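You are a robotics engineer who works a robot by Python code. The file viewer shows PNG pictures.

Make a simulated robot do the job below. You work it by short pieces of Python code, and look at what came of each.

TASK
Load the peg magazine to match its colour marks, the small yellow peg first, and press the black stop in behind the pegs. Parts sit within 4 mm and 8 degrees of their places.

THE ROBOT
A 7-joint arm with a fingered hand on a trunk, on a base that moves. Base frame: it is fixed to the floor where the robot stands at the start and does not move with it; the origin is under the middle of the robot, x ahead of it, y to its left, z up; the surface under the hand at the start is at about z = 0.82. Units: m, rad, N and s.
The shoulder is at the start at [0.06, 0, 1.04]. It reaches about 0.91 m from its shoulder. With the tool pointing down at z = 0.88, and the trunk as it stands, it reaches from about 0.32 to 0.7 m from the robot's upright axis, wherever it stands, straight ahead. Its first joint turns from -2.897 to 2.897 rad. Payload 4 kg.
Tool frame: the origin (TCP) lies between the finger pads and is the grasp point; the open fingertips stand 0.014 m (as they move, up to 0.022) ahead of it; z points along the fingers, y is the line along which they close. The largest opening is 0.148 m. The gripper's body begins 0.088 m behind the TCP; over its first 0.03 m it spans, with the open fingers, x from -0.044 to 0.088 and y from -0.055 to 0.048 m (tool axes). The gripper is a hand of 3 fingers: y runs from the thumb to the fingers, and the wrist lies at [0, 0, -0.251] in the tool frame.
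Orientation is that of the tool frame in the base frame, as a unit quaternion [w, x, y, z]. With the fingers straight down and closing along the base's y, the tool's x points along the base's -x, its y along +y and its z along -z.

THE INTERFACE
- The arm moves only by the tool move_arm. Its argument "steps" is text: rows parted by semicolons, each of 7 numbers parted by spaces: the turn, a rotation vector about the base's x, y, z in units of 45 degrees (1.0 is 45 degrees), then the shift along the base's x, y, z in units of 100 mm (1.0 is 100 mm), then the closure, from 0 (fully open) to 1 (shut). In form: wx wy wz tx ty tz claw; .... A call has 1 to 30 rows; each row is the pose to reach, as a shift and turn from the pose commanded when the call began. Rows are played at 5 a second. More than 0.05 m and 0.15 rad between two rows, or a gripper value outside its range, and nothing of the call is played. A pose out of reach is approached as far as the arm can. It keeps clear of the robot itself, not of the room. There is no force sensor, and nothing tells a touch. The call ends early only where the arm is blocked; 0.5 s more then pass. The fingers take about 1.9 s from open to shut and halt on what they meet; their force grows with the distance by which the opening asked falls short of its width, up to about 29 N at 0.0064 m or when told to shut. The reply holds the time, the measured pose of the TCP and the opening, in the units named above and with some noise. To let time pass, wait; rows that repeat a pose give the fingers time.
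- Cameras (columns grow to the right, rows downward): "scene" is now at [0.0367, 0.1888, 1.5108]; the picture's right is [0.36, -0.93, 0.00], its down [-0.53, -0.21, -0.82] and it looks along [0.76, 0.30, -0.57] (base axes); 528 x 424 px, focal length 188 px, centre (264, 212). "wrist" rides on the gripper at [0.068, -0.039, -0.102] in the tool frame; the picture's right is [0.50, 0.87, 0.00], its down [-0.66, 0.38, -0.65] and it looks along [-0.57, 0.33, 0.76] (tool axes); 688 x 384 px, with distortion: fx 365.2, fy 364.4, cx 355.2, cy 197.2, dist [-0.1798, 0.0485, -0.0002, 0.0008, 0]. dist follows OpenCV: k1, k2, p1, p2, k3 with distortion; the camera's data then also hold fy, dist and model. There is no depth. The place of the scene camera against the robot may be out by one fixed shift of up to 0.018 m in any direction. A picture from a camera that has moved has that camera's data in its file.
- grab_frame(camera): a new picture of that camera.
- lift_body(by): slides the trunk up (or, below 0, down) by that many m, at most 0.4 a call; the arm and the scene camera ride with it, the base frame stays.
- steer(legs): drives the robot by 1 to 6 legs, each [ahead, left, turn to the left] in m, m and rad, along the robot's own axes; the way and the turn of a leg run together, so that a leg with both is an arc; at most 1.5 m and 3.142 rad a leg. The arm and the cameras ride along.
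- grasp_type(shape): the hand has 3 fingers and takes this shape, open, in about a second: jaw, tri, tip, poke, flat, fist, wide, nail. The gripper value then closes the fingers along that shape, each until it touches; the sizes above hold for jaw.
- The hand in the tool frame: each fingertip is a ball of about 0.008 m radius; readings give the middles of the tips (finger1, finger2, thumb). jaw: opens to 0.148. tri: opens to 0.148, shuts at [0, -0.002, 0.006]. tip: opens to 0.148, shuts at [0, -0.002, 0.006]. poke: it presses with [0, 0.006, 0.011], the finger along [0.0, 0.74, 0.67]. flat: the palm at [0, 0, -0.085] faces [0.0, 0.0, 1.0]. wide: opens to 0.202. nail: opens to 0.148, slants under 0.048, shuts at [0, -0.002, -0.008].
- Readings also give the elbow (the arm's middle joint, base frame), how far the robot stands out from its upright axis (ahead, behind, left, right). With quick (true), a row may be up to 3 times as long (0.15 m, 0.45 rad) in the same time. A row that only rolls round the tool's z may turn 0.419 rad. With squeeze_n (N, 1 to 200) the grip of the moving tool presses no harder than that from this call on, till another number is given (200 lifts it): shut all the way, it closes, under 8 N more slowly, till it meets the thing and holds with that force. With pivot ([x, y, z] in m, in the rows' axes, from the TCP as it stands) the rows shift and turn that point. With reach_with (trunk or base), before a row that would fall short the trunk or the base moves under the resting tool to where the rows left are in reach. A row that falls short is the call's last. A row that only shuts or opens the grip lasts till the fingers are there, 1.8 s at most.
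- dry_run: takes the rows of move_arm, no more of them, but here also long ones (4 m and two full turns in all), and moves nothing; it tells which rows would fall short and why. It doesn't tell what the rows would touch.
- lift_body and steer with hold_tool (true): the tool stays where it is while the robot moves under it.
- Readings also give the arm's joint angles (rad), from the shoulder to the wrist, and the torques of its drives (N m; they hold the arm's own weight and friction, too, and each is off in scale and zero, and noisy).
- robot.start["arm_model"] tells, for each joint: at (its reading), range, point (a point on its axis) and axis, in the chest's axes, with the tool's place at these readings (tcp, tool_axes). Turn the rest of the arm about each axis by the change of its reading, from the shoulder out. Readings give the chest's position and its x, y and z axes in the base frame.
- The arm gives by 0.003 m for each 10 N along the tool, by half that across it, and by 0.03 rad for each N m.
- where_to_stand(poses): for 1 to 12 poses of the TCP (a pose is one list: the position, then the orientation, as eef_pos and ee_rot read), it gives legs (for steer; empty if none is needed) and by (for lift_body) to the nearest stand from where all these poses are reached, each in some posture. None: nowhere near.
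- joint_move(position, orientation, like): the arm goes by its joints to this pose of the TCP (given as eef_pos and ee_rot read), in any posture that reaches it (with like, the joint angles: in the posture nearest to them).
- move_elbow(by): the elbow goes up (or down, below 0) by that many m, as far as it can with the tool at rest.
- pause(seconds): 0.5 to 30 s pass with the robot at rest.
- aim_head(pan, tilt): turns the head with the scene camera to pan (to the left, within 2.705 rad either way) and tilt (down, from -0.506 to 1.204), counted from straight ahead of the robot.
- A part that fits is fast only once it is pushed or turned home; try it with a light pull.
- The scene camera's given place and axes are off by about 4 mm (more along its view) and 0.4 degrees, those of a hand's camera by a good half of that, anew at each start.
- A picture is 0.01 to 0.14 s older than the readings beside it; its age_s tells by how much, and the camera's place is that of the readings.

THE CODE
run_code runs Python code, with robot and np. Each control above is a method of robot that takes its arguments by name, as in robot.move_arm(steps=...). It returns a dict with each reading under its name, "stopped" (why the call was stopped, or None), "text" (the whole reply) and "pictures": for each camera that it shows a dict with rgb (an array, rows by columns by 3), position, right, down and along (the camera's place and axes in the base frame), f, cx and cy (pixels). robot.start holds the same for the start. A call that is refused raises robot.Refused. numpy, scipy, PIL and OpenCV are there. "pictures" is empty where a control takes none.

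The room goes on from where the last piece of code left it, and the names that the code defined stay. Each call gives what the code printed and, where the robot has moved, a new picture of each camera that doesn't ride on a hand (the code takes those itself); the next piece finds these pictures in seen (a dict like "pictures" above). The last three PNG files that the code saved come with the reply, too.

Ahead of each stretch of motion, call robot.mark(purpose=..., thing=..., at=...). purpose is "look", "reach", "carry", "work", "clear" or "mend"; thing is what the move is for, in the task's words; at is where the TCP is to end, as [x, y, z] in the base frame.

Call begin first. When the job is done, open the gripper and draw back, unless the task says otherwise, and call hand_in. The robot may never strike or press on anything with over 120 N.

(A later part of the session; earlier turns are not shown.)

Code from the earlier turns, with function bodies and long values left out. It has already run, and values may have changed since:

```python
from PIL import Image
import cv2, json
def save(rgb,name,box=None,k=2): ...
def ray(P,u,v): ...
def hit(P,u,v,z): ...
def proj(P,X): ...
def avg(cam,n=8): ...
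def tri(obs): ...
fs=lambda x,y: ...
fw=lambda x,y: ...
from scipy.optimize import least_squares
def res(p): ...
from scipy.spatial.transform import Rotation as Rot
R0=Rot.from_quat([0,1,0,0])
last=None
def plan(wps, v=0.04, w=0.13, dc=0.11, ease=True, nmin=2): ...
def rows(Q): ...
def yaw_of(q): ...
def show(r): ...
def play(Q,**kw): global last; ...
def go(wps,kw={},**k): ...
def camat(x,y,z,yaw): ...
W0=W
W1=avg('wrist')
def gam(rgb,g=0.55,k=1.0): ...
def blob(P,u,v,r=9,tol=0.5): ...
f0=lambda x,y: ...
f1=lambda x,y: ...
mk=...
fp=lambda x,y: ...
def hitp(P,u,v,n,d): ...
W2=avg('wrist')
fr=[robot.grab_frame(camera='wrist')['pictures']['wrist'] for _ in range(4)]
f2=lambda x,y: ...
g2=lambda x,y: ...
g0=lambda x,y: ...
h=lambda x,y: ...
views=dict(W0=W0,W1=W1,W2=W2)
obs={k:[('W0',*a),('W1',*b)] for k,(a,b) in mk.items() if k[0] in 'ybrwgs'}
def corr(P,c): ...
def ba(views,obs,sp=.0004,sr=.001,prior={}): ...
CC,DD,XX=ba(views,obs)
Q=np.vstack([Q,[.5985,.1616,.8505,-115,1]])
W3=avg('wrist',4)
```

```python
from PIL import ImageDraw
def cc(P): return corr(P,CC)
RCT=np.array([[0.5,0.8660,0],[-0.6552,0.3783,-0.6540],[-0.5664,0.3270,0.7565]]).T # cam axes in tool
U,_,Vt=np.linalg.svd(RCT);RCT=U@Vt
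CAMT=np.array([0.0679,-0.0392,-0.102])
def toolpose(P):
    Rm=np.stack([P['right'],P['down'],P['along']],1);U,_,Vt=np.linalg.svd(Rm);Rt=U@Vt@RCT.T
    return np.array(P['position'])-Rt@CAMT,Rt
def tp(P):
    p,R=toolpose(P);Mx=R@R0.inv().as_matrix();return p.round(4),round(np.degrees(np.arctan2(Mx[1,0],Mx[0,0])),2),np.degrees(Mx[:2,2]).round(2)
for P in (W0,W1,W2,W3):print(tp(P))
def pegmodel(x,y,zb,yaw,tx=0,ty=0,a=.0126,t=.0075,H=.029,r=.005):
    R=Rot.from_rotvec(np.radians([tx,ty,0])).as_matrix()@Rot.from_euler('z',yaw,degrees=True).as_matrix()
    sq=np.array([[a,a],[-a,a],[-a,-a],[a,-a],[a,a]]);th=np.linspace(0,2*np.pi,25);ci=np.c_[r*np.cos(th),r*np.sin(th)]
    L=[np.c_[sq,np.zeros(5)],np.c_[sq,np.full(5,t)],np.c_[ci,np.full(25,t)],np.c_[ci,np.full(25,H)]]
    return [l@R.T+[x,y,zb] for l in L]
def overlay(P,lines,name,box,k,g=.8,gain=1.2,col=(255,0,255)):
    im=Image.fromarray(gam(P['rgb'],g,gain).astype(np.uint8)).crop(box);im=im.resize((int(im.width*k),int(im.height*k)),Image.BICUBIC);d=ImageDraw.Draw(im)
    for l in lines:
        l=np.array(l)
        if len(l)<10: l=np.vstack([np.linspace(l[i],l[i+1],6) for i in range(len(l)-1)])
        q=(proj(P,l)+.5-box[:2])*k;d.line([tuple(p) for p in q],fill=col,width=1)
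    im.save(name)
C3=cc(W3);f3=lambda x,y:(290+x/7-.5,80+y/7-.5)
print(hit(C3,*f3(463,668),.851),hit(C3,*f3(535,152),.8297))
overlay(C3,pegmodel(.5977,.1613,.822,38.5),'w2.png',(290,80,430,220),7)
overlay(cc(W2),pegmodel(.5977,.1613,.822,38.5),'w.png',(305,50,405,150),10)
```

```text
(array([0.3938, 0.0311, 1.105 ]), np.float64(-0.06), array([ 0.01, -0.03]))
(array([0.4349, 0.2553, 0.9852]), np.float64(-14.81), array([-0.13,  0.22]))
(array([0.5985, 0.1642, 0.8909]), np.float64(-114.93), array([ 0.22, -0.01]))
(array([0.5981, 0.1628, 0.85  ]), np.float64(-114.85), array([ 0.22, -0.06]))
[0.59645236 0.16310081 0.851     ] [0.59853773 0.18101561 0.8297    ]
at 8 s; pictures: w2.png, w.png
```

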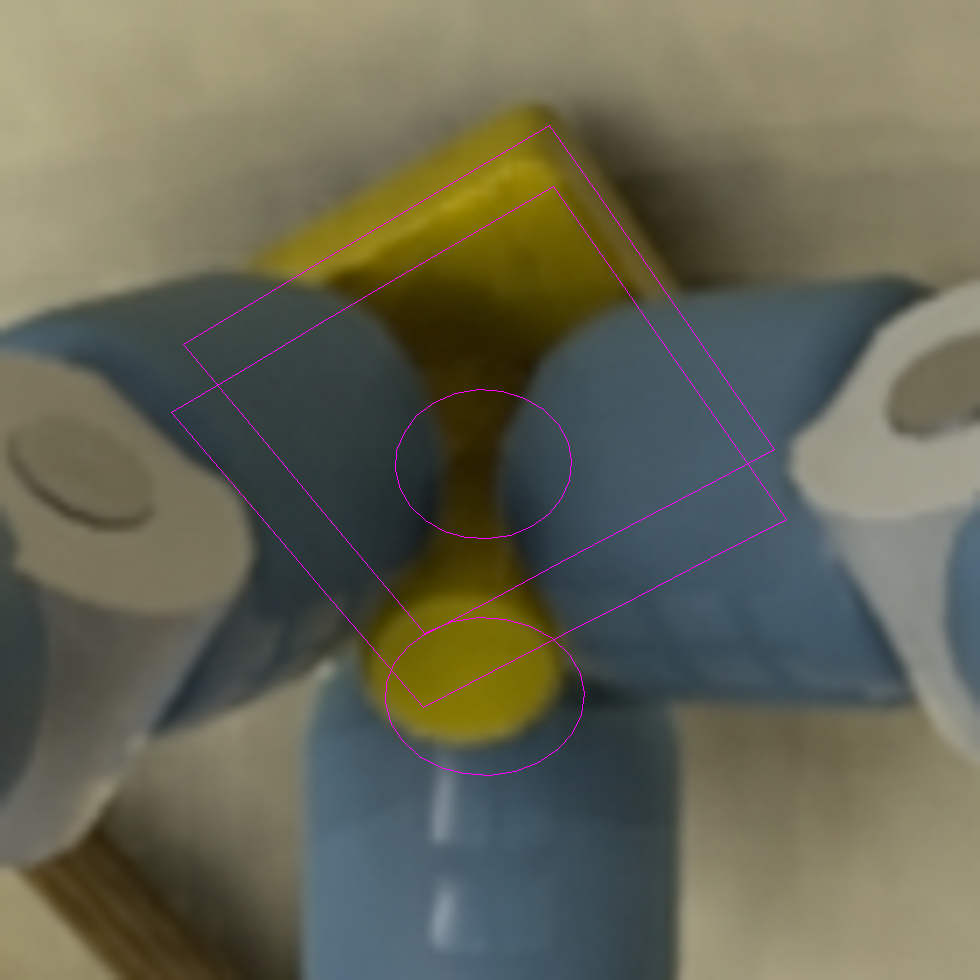

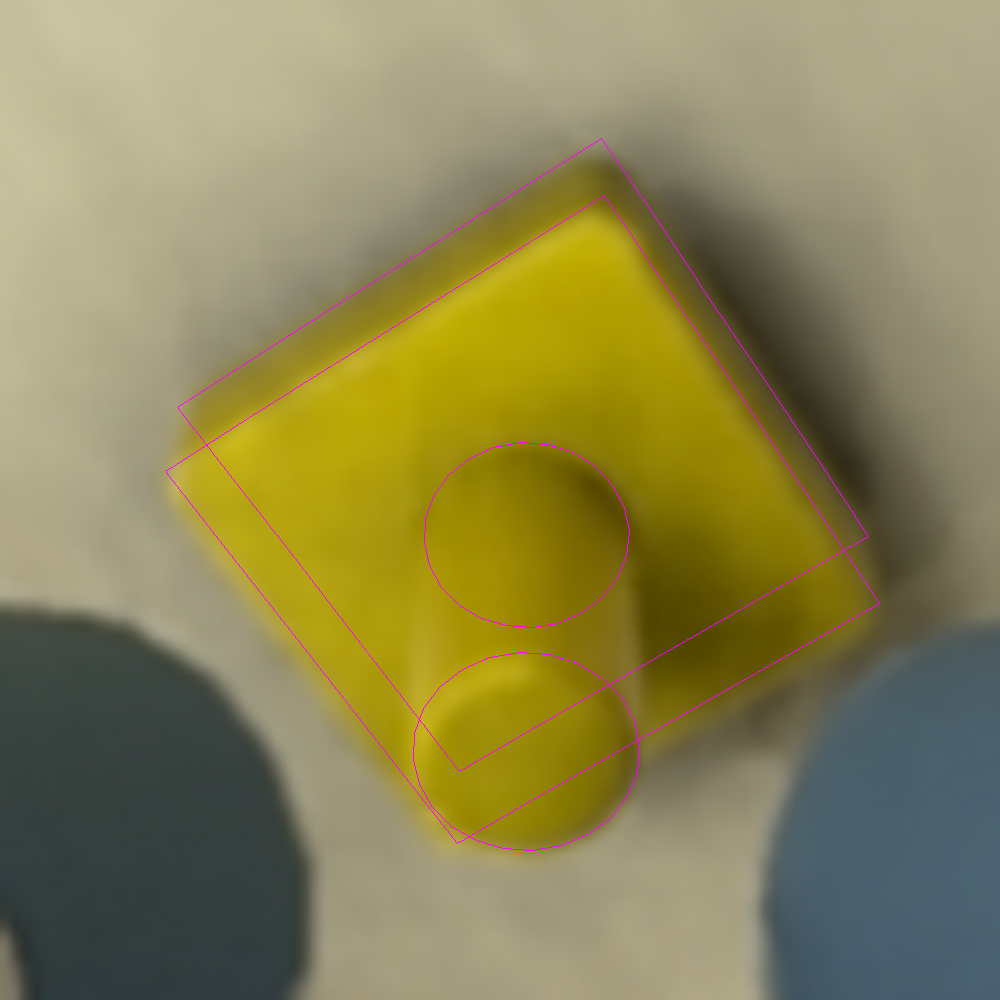

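```python
ang=np.arctan2(*(XX['gf']+XX['gn']-XX['yf']-XX['yn'])[1::-1]);print(np.degrees(ang))
MA=np.array([np.cos(ang),np.sin(ang),0]);MB=np.array([np.sin(ang),-np.cos(ang),0]);MO=np.r_[np.mean([XX[k] for k in('yf','bf','rf','wf','gf')],0)[:2],0]-MA*.052
def rect(P,z,O,A,B,ar,br,name=None,ppm=8,g=.7,gain=1.8,grid=5):
    a=np.arange(ar[0],ar[1],1/ppm)/1000;b=np.arange(br[0],br[1],1/ppm)/1000
    G=O+np.array([0,0,z])+a[None,:,None]*A+b[:,None,None]*B
    q=proj(P,G.reshape(-1,3)).reshape(len(b),len(a),2).astype(np.float32)
    im=cv2.remap(P['rgb'].astype(np.float32),q[...,0],q[...,1],cv2.INTER_CUBIC)
    im=Image.fromarray(gam(np.clip(im,0,255),g,gain).astype(np.uint8));d=ImageDraw.Draw(im)
    for x in range(int(np.ceil(ar[0]/grid))*grid,int(ar[1]),grid):
        for y in range(int(np.ceil(br[0]/grid))*grid,int(br[1]),grid):
            X,Y=(x-ar[0])*ppm,(y-br[0])*ppm;d.ellipse([X-1,Y-1,X+1,Y+1],fill=(255,0,255))
        if x%10==0:d.text(((x-ar[0])*ppm,0),str(x),fill=(0,0,0))
    for y in range(int(np.ceil(br[0]/10))*10,int(br[1]),10):d.text((0,(y-br[0])*ppm),str(y),fill=(0,0,0))
    if name: im.save(name)
    return im
def stack(ims,name):
    o=Image.new('RGB',(max(i.width for i in ims),sum(i.height for i in ims)));y=0
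    for i in ims:o.paste(i,(0,y));y+=i.height
    o.save(name)
C0=corr(W0,CC+DD['W0']);C1=corr(W1,CC+DD['W1'])
stack([rect(C,.8362,MO,MA,MB,(-25,165),(-45,15)) for C in (C0,C1)],'w.png')
stack([rect(C,.830,MO,MA,MB,(-25,165),(-45,15)) for C in (C0,C1)],'w2.png')
print(MO)
```

```text
72.93901647849341
[0.46057926 0.28606974 0.        ]
at 8 s; pictures: w.png, w2.png
```

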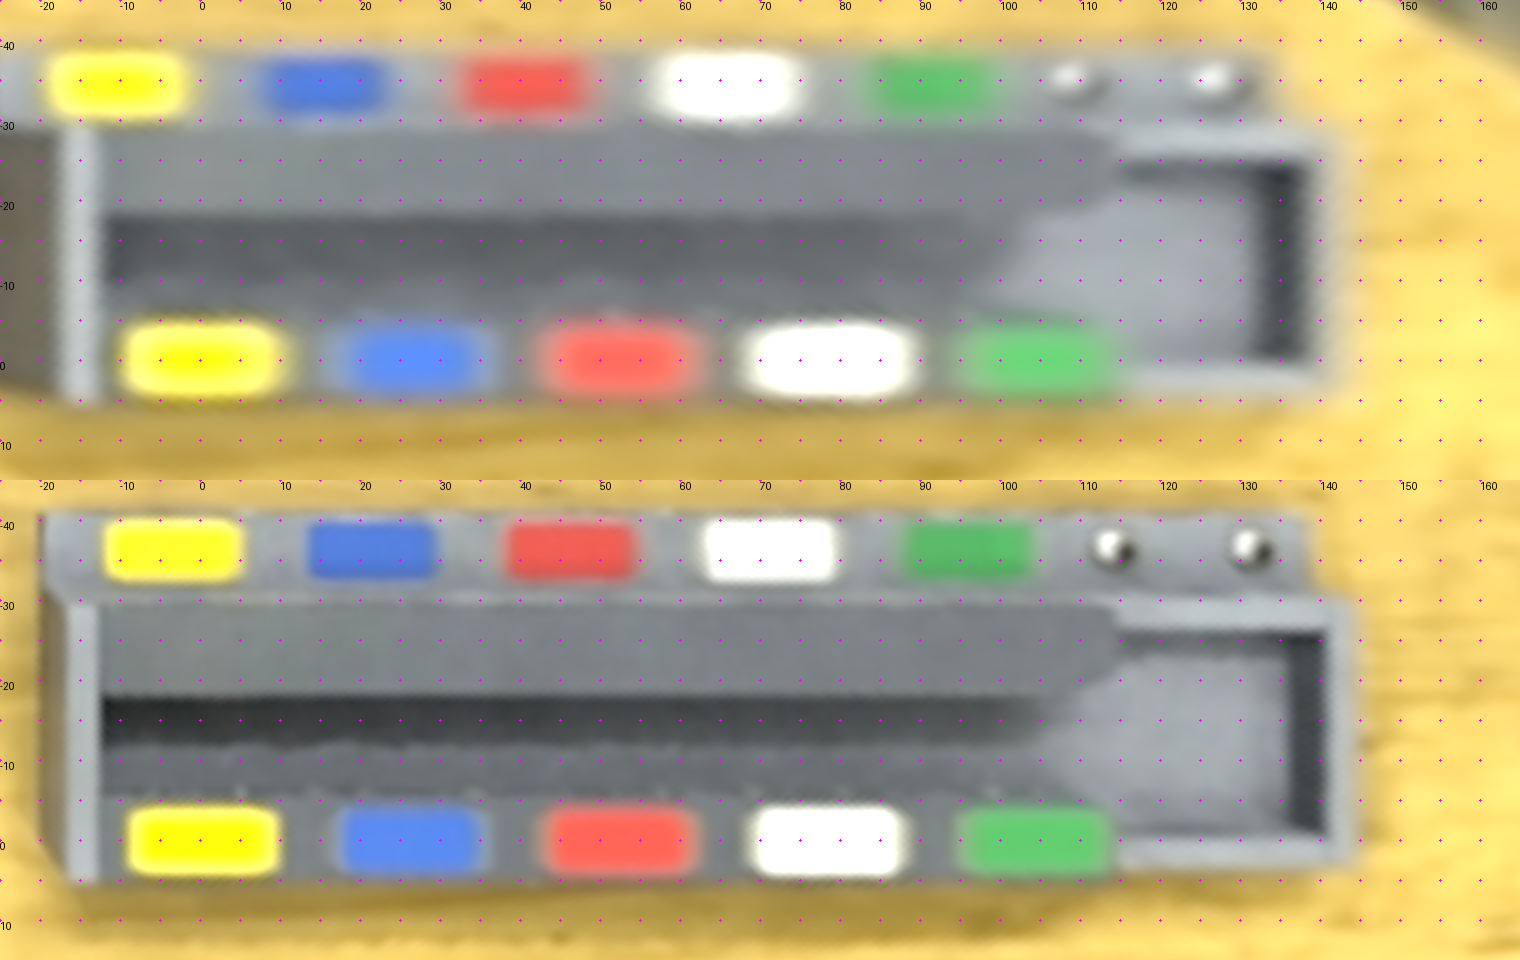

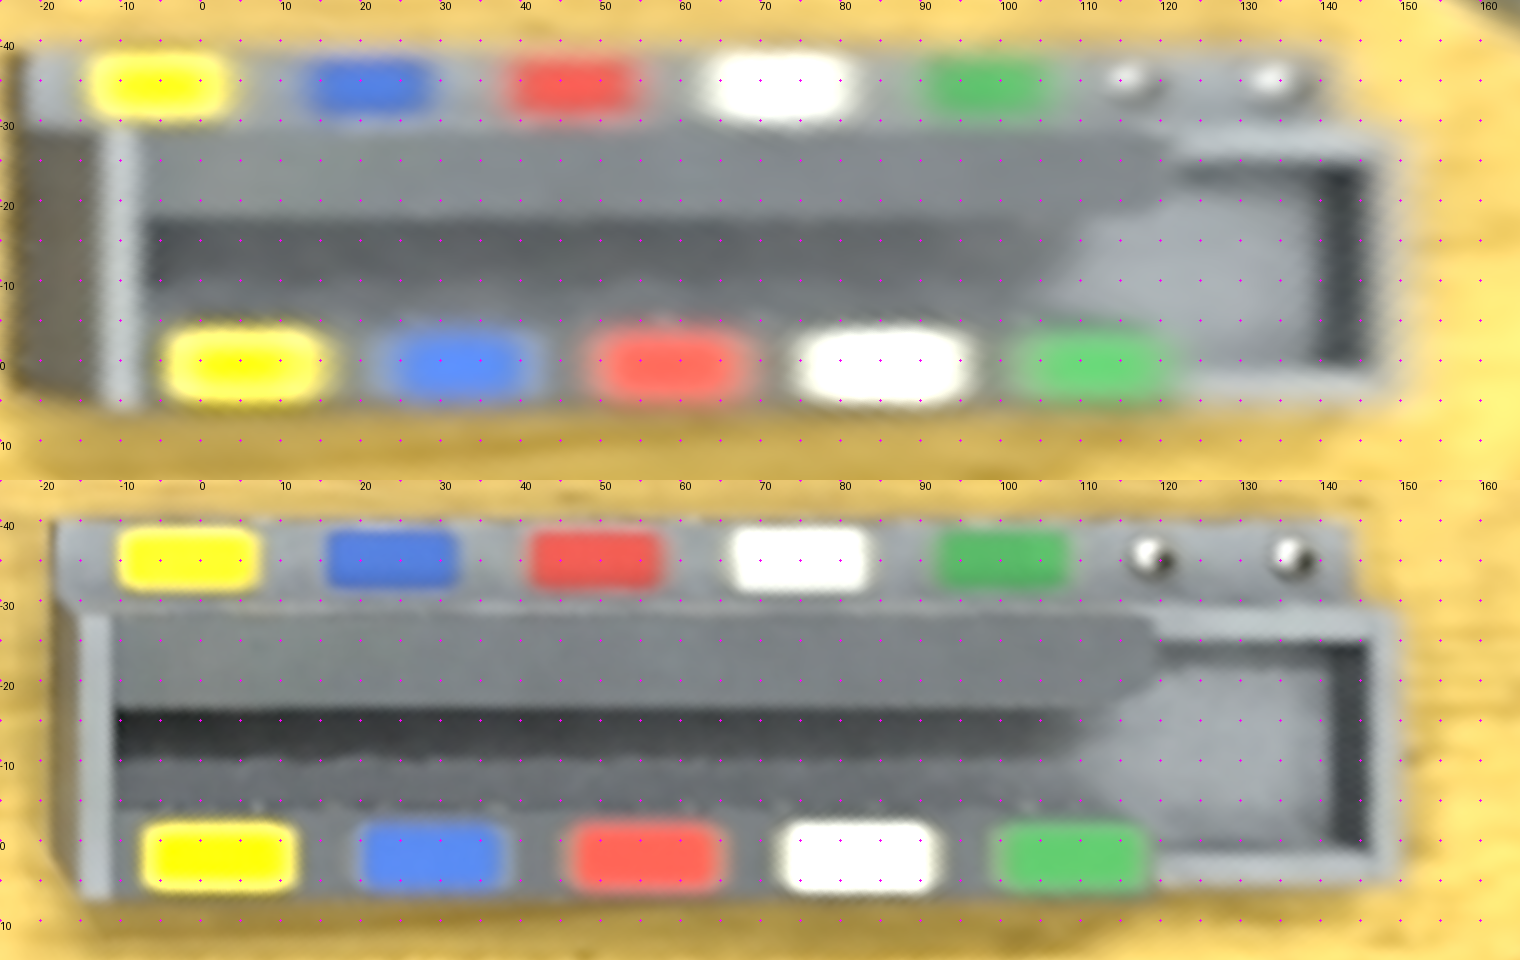

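```python
def mag(a,b,z=0): return MO+MA*a/1000+MB*b/1000+np.array([0,0,z])
pk=mag(130,-12.2);print(pk)
robot.mark(purpose='carry',thing='small yellow peg',at=[pk[0],pk[1],.853])
go([(.5985,.166,.872,-115,1),(.585,.215,.905,-112,1),(.52,.36,.918,-89,1),(pk[0]+.002,pk[1]+.0005,.905,-80.6,1)],v=.036)
W4=avg('wrist',6);print(tp(W4))
save(W4['rgb'],'w.png',None,2)
C4=cc(W4)
stack([rect(C4,z,MO,MA,MB,(-25,165),(-45,15),gain=1.5) for z in (.8362,.830)],'w2.png')
```

```text
[0.48705677 0.41392818 0.        ]
t 10.6 stopped None pos [0.4897, 0.4144, 0.9048] cmd [0.4891 0.4144 0.905 ] yaw (np.float64(-80.5063705262515), array([ 0., -0.])) -80.6 grip 0.0 c 1.0
 tips [[0.0068, 0.0036, 0.0067], [-0.006, 0.0044, 0.0077], [0.0002, -0.0088, 0.0054]] q [-0.827, 0.869, -0.117, 1.051, 0.096, 1.227, 0.555] tau [1.11, -18.67, -1.07, -6.69, -0.14, 0.06, 0.0]
(array([0.4878, 0.4152, 0.9041]), np.float64(-80.59), array([ 0.02, -0.01]))
at 11 s; pictures: scene, w.png, w2.png
```

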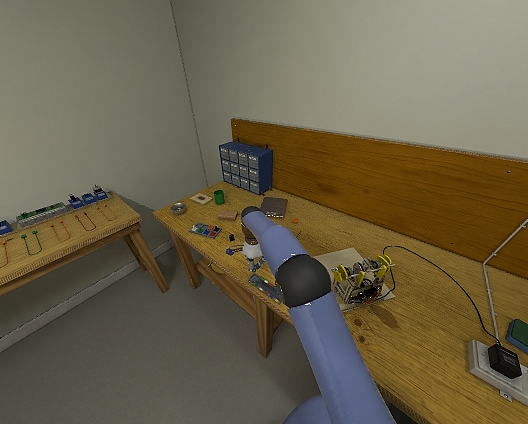

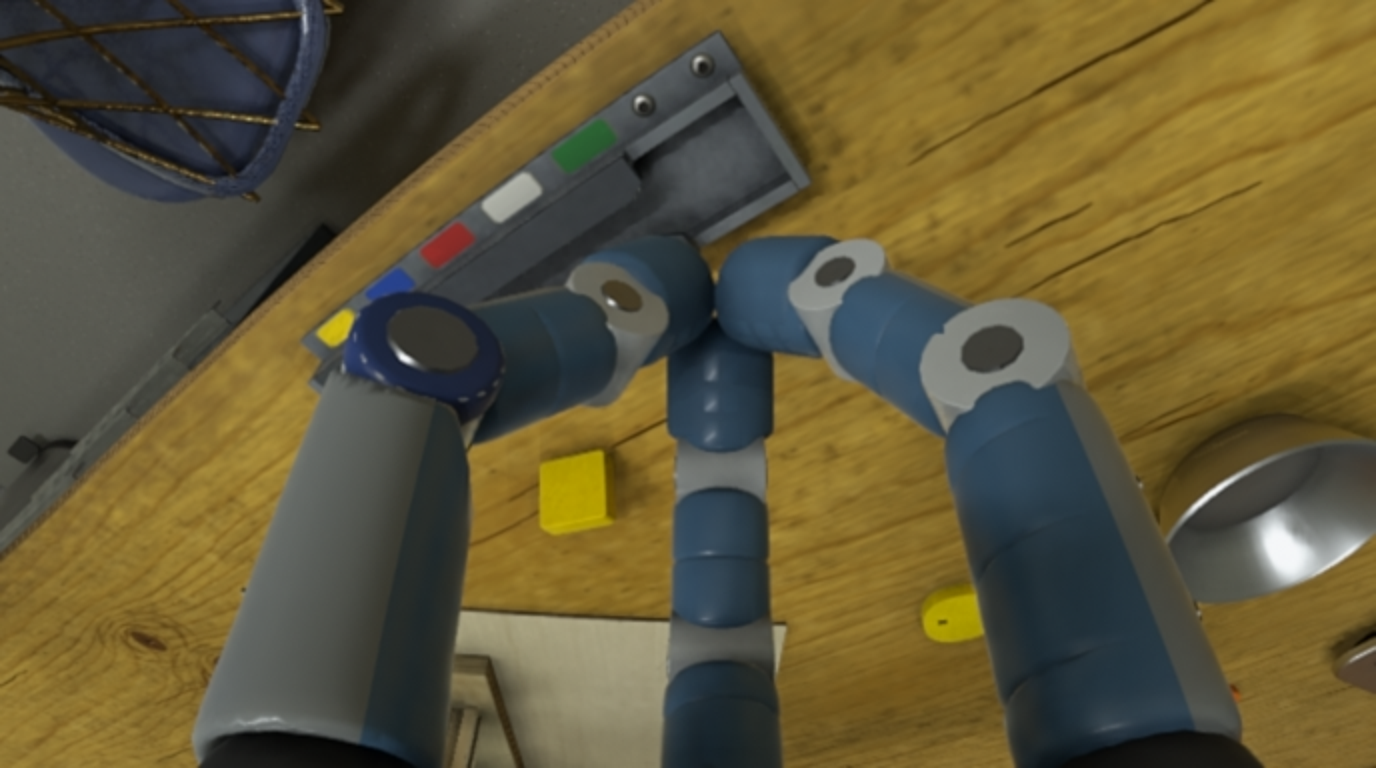

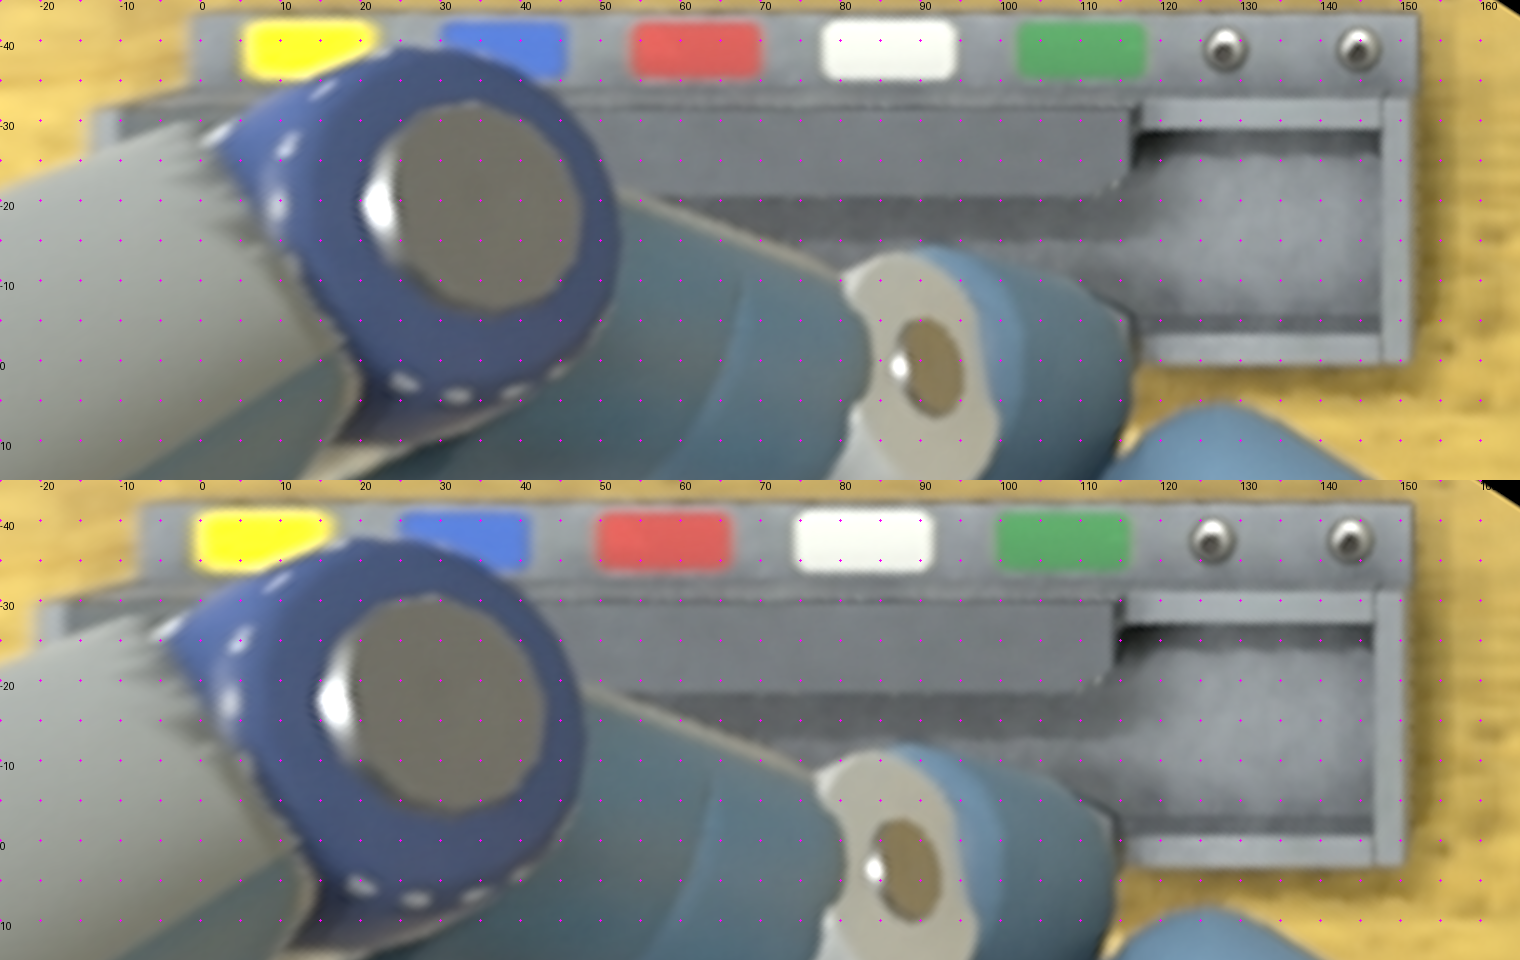

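```python
def toolcam(P):
    Q=dict(P);Q['position']=CAMT.copy();Q['right'],Q['down'],Q['along']=RCT.T;return corr(Q,CC)
def ball(Pt,c,r=.008):
    c=np.array(c);d=c-Pt['position'];d/=np.linalg.norm(d);e1=np.cross(d,[0,0,1.]);e1/=np.linalg.norm(e1);e2=np.cross(d,e1);th=np.linspace(0,2*np.pi,40)
    return c+r*(np.cos(th)[:,None]*e1+np.sin(th)[:,None]*e2)
ims=[]
for P,t in [(W2,[[0.0203,0.0117,0.005],[-0.0203,0.0117,0.005],[0,-0.0235,0.005]]),(W3,[[0.0074,0.0049,0.003],[-0.0084,0.005,0.0033],[-0.0003,-0.012,0.0043]]),(W4,[[.007,.004,.006],[-.007,.004,.006],[0,-.008,.006]])]:
    T=toolcam(P);overlay(T,[ball(T,c) for c in t],'t.png',(240,100,480,260),3.5);ims.append(Image.open('t.png').copy())
stack(ims,'w.png')
T=toolcam(W1);overlay(T,[ball(T,c) for c in [[.071,.041,.006],[-.071,.041,.006],[0,-.082,.006]]],'w3.png',(0,0,688,384),2)
save(gam(W4['rgb'],.9,1.0),'w2.png',(255,210,325,280),14)
```

```text
at 11 s; pictures: w.png, w3.png, w2.png
```

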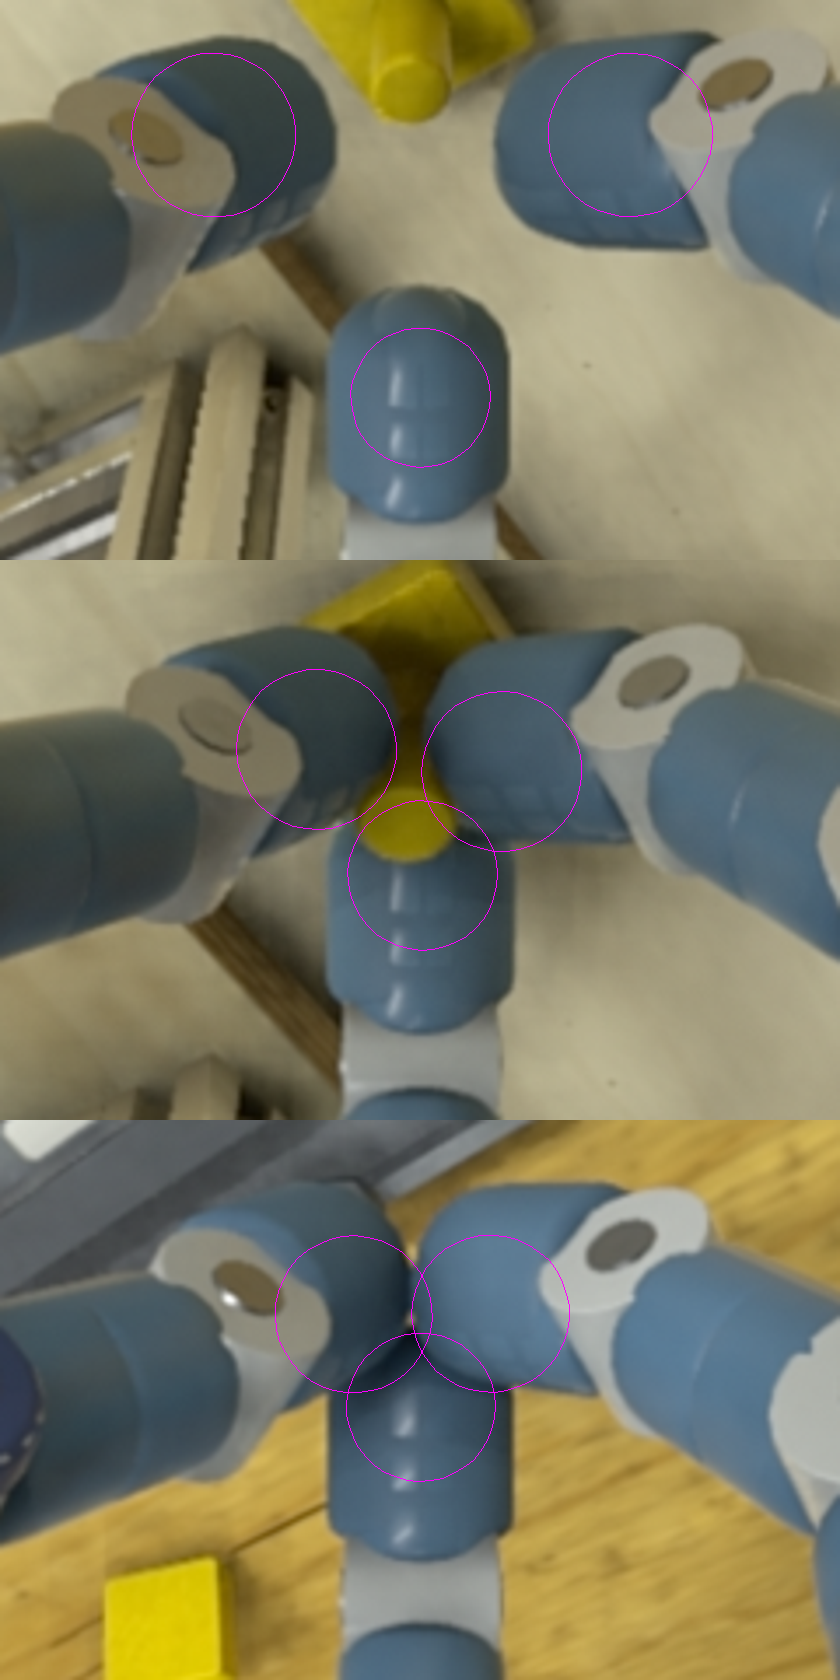

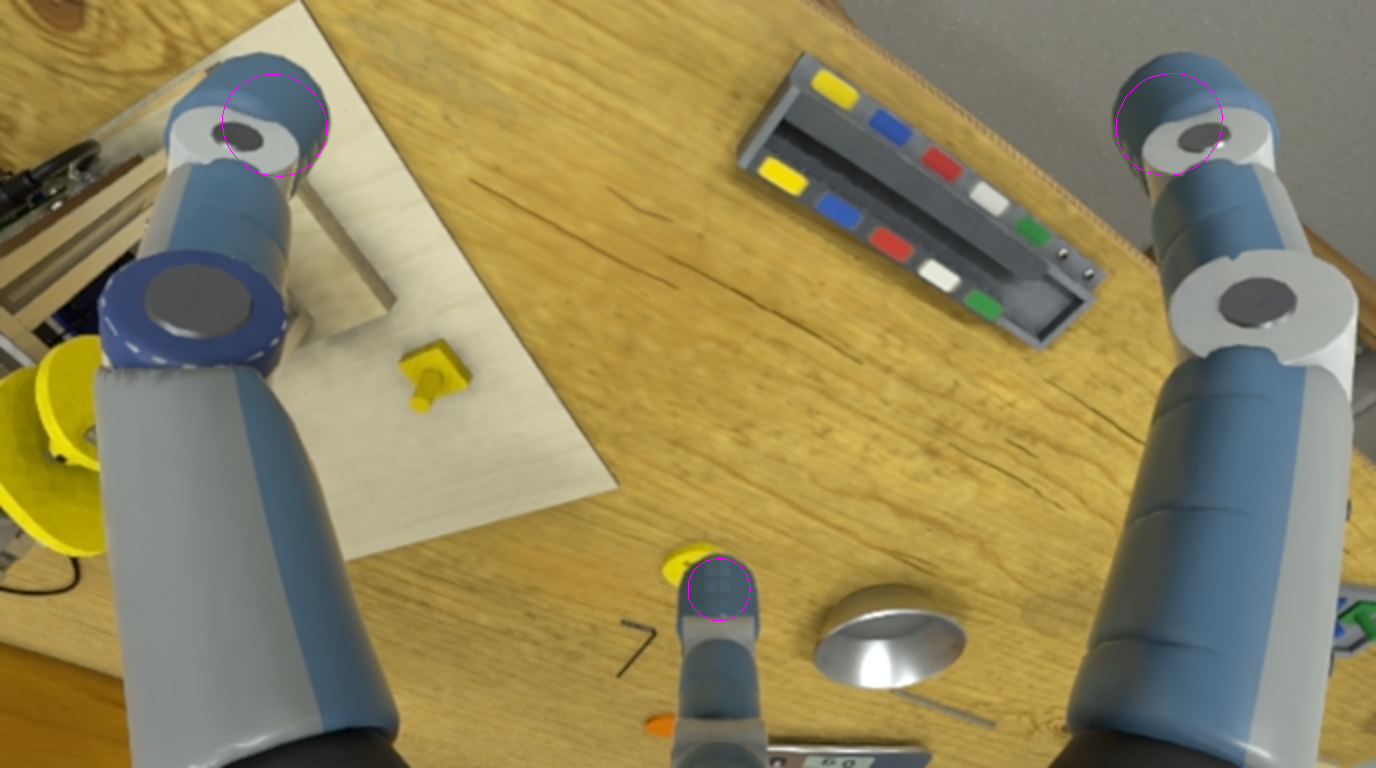

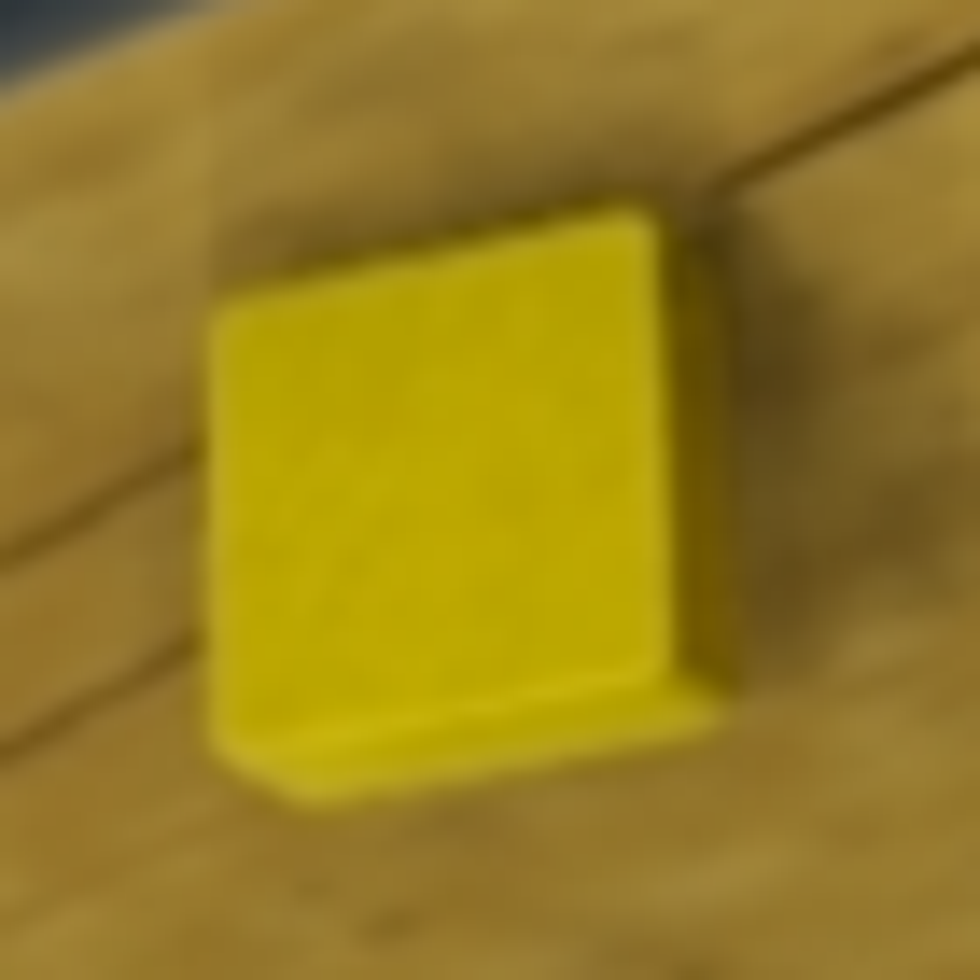

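```python
save(gam(W2['rgb'],.7,1.3),'w.png',(240,95,490,285),6)
save(gam(W3['rgb'],.7,1.3),'w2.png',(260,85,470,265),7)
save(gam(W4['rgb'],.7,1.3),'w3.png',(260,85,470,265),7)
print(last['text'])
```

```text
time_s: 10.6
eef_pos: [0.4897, 0.4144, 0.9048]
ee_rot: [0.0, 0.646, 0.763, 0.0]
grip_width: 0.0
shape: jaw
fingertips: [[0.0068, 0.0036, 0.0067], [-0.006, 0.0044, 0.0077], [0.0002, -0.0088, 0.0054]]
joint angles: [-0.827, 0.869, -0.117, 1.051, 0.096, 1.227, 0.555]
joint torques: [1.11, -18.67, -1.07, -6.69, -0.14, 0.06, 0.0]
elbow: [0.2528, 0.2009, 1.2296]
joints allow a turn about the tool's z of: [2.793, -4.014]
trunk travel left (down, up): [-0.475, 0.115]
robot x, y, heading: [-0.0, 0.0004, -0.004]
stands out: [0.542, 0.34, 0.502, 0.31]
chest position: [-0.0005, 0.0011, 1.0397]
chest axes: [[1.0, 0.0, 0.0], [0.0, 1.0, -0.0003], [0.0, 0.0003, 1.0]]
head pan, tilt: [0.372, 0.611]
at 11 s; pictures: w.png, w2.png, w3.png
```

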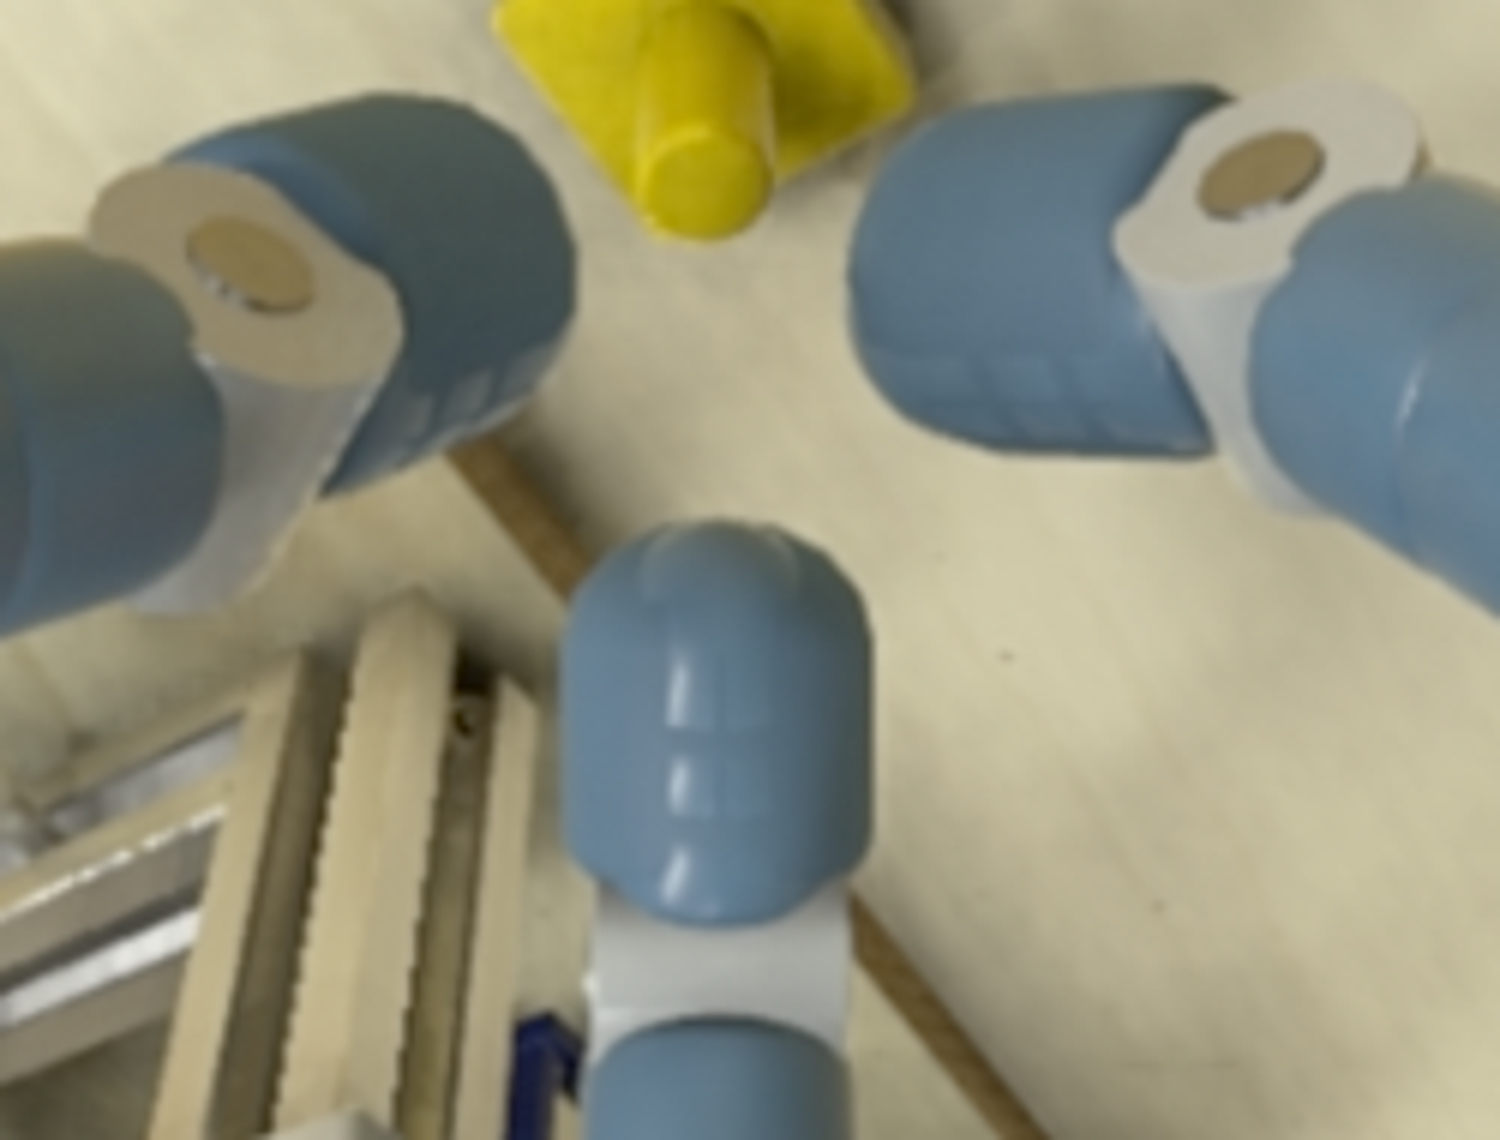

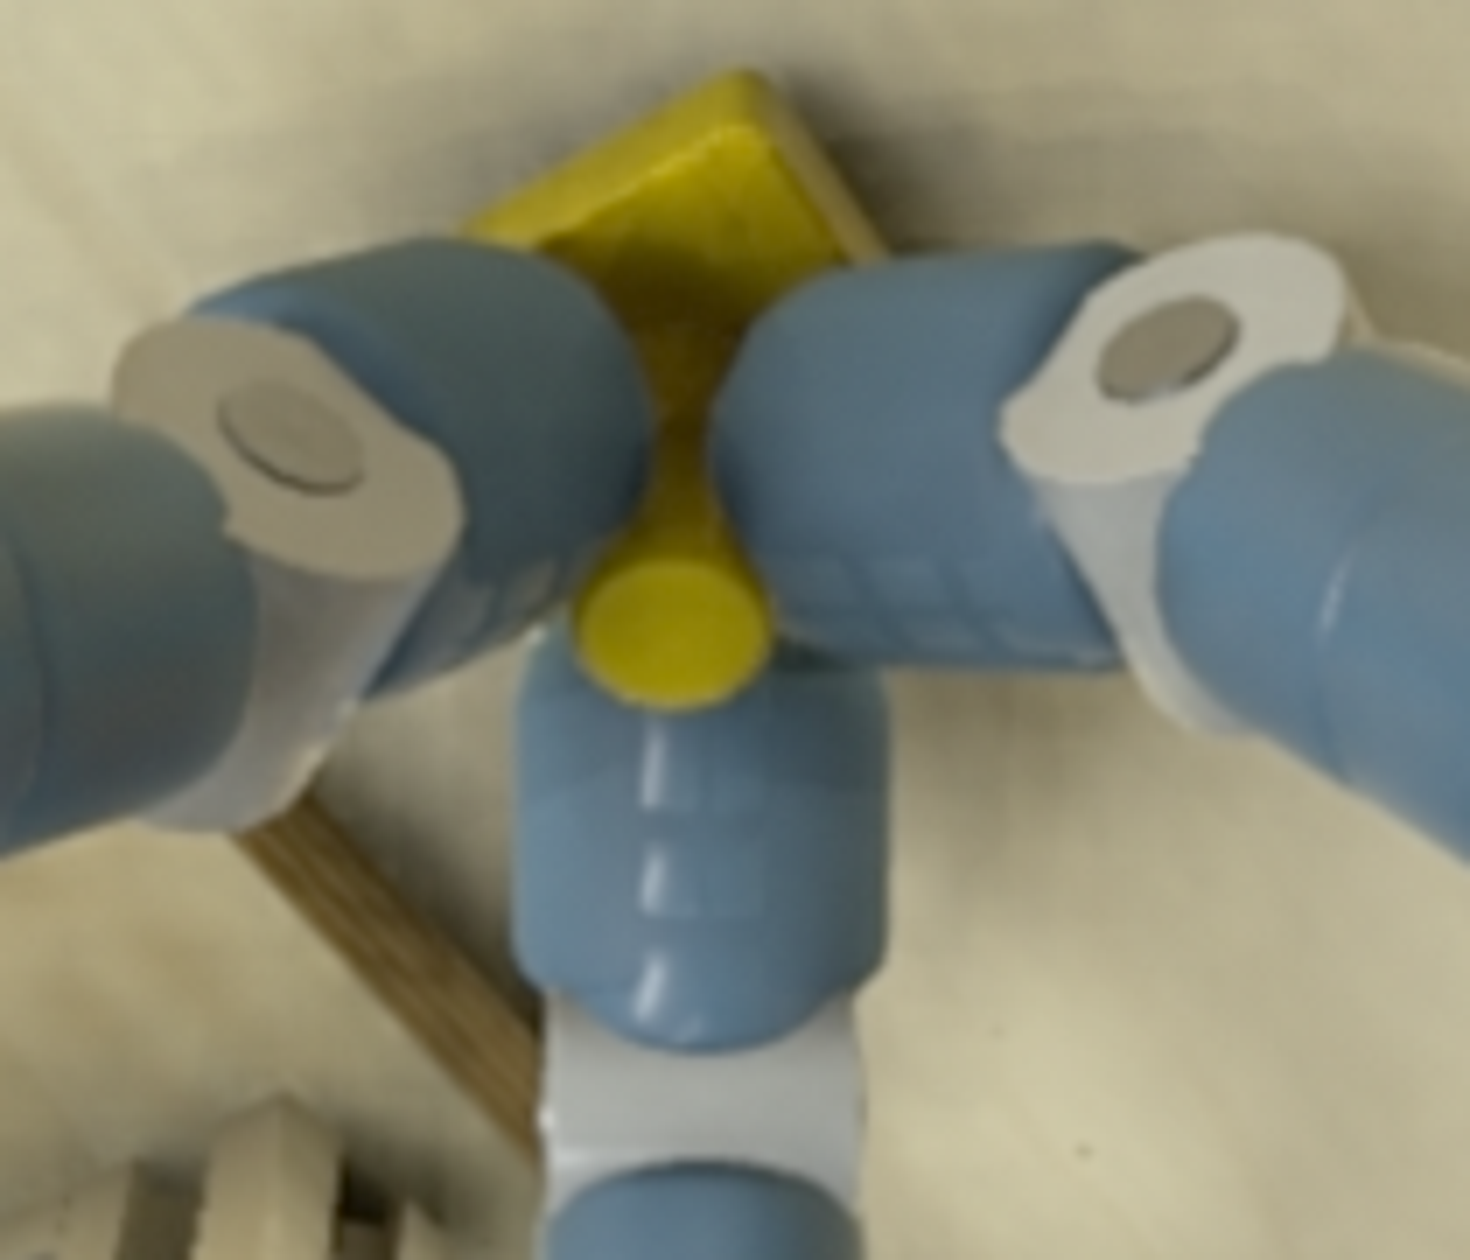

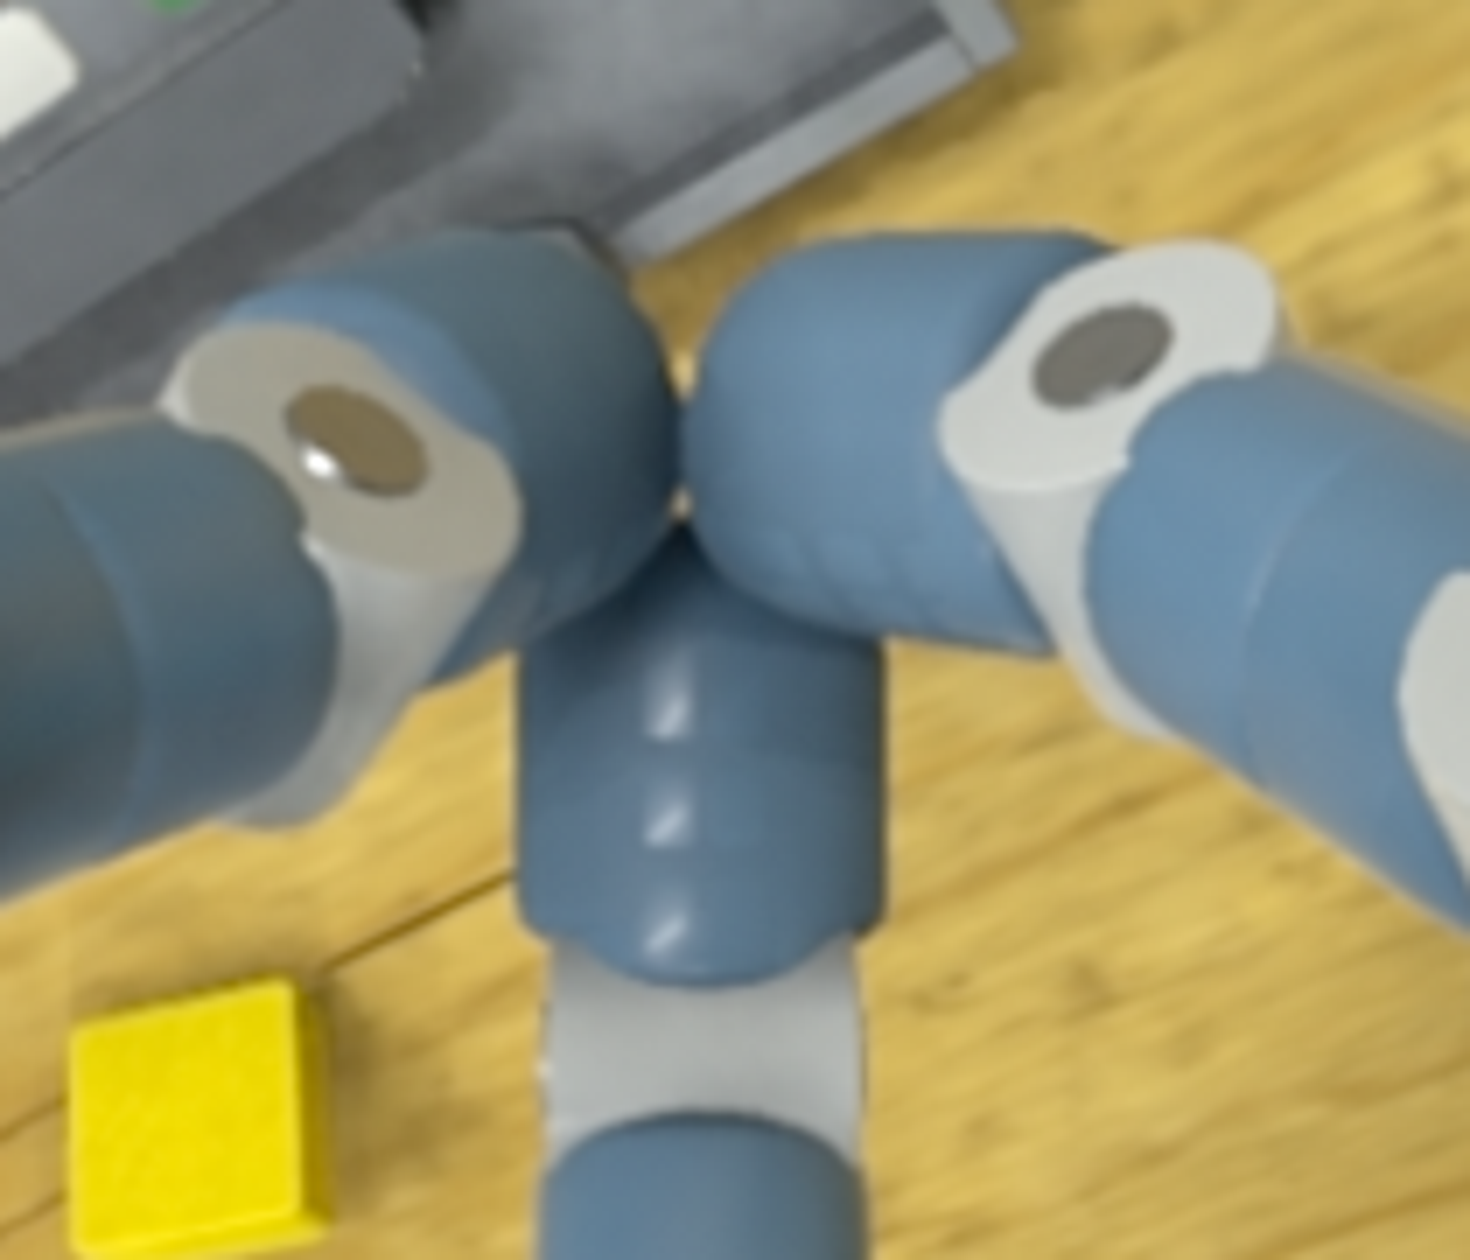

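```python
SIL={'W2':((240,95),6,[[(270,122),(380,92),(460,102),(530,160),(577,265),(565,345),(530,395),(450,447),(330,492)],[(1190,84),(1080,92),(970,102),(900,150),(850,260),(860,355),(920,430),(1000,455),(1190,460)],[(563,800),(562,660),(590,580),(650,532),(720,519),(790,535),(850,590),(874,660),(872,820)]]),
'W3':((260,85),7,[[(300,265),(420,238),(520,248),(600,300),(655,410),(640,510),(580,595),(480,660),(380,700)],[(1080,240),(950,252),(830,268),(750,325),(708,430),(730,545),(790,630),(900,668),(1100,672)],[(512,900),(516,710),(545,635),(888,710),(888,900)]]),
'W4':((260,85),7,[[(340,275),(470,232),(560,232),(630,290),(680,410),(660,520),(600,595),(450,685)],[(1050,230),(880,232),(780,255),(715,325),(685,430),(710,545),(780,608),(890,637),(1040,657)],[(517,680),(518,890),(886,680),(886,890)]]),
'W1':((0,0),2,[[(168,125),(200,80),(240,55),(285,57),(318,85),(329,120),(322,155)],[(1276,130),(1255,90),(1220,60),(1180,52),(1135,70),(1113,110),(1120,155)],[(678,600),(684,572),(718,553),(750,570),(759,600)]])}
FD=[np.array([0,-1.,0]),np.array([.866,.5,0]),np.array([-.866,.5,0])]
T=toolcam(W2)
def fitcaps(key,rho=None):
    (x0,y0),k,L=SIL[key]
    def res(p):
        out=[]
        for i,(d,pts) in enumerate(zip(FD,L)):
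            c=d*p[0]+[0,0,p[1]];ax=d*np.sin(p[2])-np.array([0,0,np.cos(p[2])])
            seg=c+np.linspace(0,.03,61)[:,None]*ax-T['position']
            for x,y in pts:
                r=ray(T,x0+x/k-.5,y0+y/k-.5);out.append((np.linalg.norm(np.cross(seg,r),axis=1).min()-(rho or p[3]))*1000)
        return out
    o=least_squares(res,[.08 if key=='W1' else .015,.006,.5,.009],x_scale=[.001,.001,.1,.001]);print(key,'r,z,tilt,rho',(o.x*[1000,1000,57.3,1000]).round(1),np.round(o.fun,1))
for k in SIL:fitcaps(k)
f4=lambda x,y:(255+x/14-.5,210+y/14-.5)
a=.0128;t=.0075
loc=np.array([[-a,-a,0],[a,-a,0],[a,a,0],[-a,a,0],[a,-a,t],[a,a,t],[-a,a,t]])
px=np.array([f4(*p) for p in [(205,308),(655,198),(675,672),(208,755),(728,265),(742,718),(300,815)]])
best=None
for s in (1,-1):
  for sd in range(12):
    L=loc*[s,1,1]
    def res(p): return np.r_[(proj(C4,L@Rot.from_rotvec(p[3:]).as_matrix().T+p[:3])-px).ravel(),((L@Rot.from_rotvec(p[3:]).as_matrix().T+p[:3])[:,2].min()-.8195)*2000]
    o=least_squares(res,np.r_[.53,.28,.83,Rot.random(random_state=sd).as_rotvec()])
    if best is None or o.cost<best[0]:best=(o.cost,o.x,s,o.fun)
print(best);Rp=Rot.from_rotvec(best[1][3:]).as_matrix();print(Rp.round(3));print(((loc*[best[2],1,1])@Rp.T+best[1][:3]).round(4))
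```

```text
W2 r,z,tilt,rho [20.7  5.7 46.5 10.3] [-1.3  0.2  0.  -0.8 -0.8 -0.7 -0.7 -0.2  1.1  0.6  0.2  0.3  0.3  0.4
  0.7  0.8  0.3 -1.2  0.2  0.3  0.4  0.3  0.   0.  -0.1 -0.1 -0.3]
W3 r,z,tilt,rho [13.2  5.9 46.7 10.4] [-0.8  0.4  0.1 -0.5 -1.1 -1.6 -1.5 -0.1  0.9  0.3 -0.4  0.2  0.8  1.
  0.8  1.1  0.6 -1.   0.1  0.2  0.5  0.1 -0.2]
W4 r,z,tilt,rho [11.5  9.2 40.8 10.2] [-1.1  0.1  0.3 -0.7 -1.4 -1.2 -0.6  1.2  0.8 -0.   0.6  0.6  0.7  1.1
  0.7  0.  -1.2  0.1 -0.1  0.  -0.1]
W1 r,z,tilt,rho [ 84.3   6.1 -14.9  10.5] [ 0.3  0.2 -0.2  0.  -0.1 -0.2 -0.1 -0.4  0.4 -0.2 -0.2  0.2  0.2  0.1
  0.1  0.3  0.2 -0.2 -0.2]
(np.float64(1.6708621014618372), array([0.52100437, 0.29416709, 0.83402637, 1.72309007, 0.95368159,
       0.6809428 ]), 1, array([ 0.8861415 ,  0.02063497,  0.26749017,  0.22305514,  0.06270516,
       -0.26930685,  0.42028672,  0.81965569, -0.56000889, -0.47135913,
       -0.1390226 , -0.10324146, -0.93684719, -0.25561355,  0.03187709]))
[[ 0.529  0.279  0.802]
 [ 0.849 -0.179 -0.497]
 [ 0.004  0.943 -0.332]]
[[0.5107 0.2856 0.8219]
 [0.5242 0.3073 0.822 ]
 [0.5313 0.3027 0.8462]
 [0.5178 0.281  0.846 ]
 [0.5302 0.3036 0.8195]
 [0.5374 0.299  0.8437]
 [0.5238 0.2773 0.8436]]
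at 11 s; pictures: none, as the robot has not moved
```

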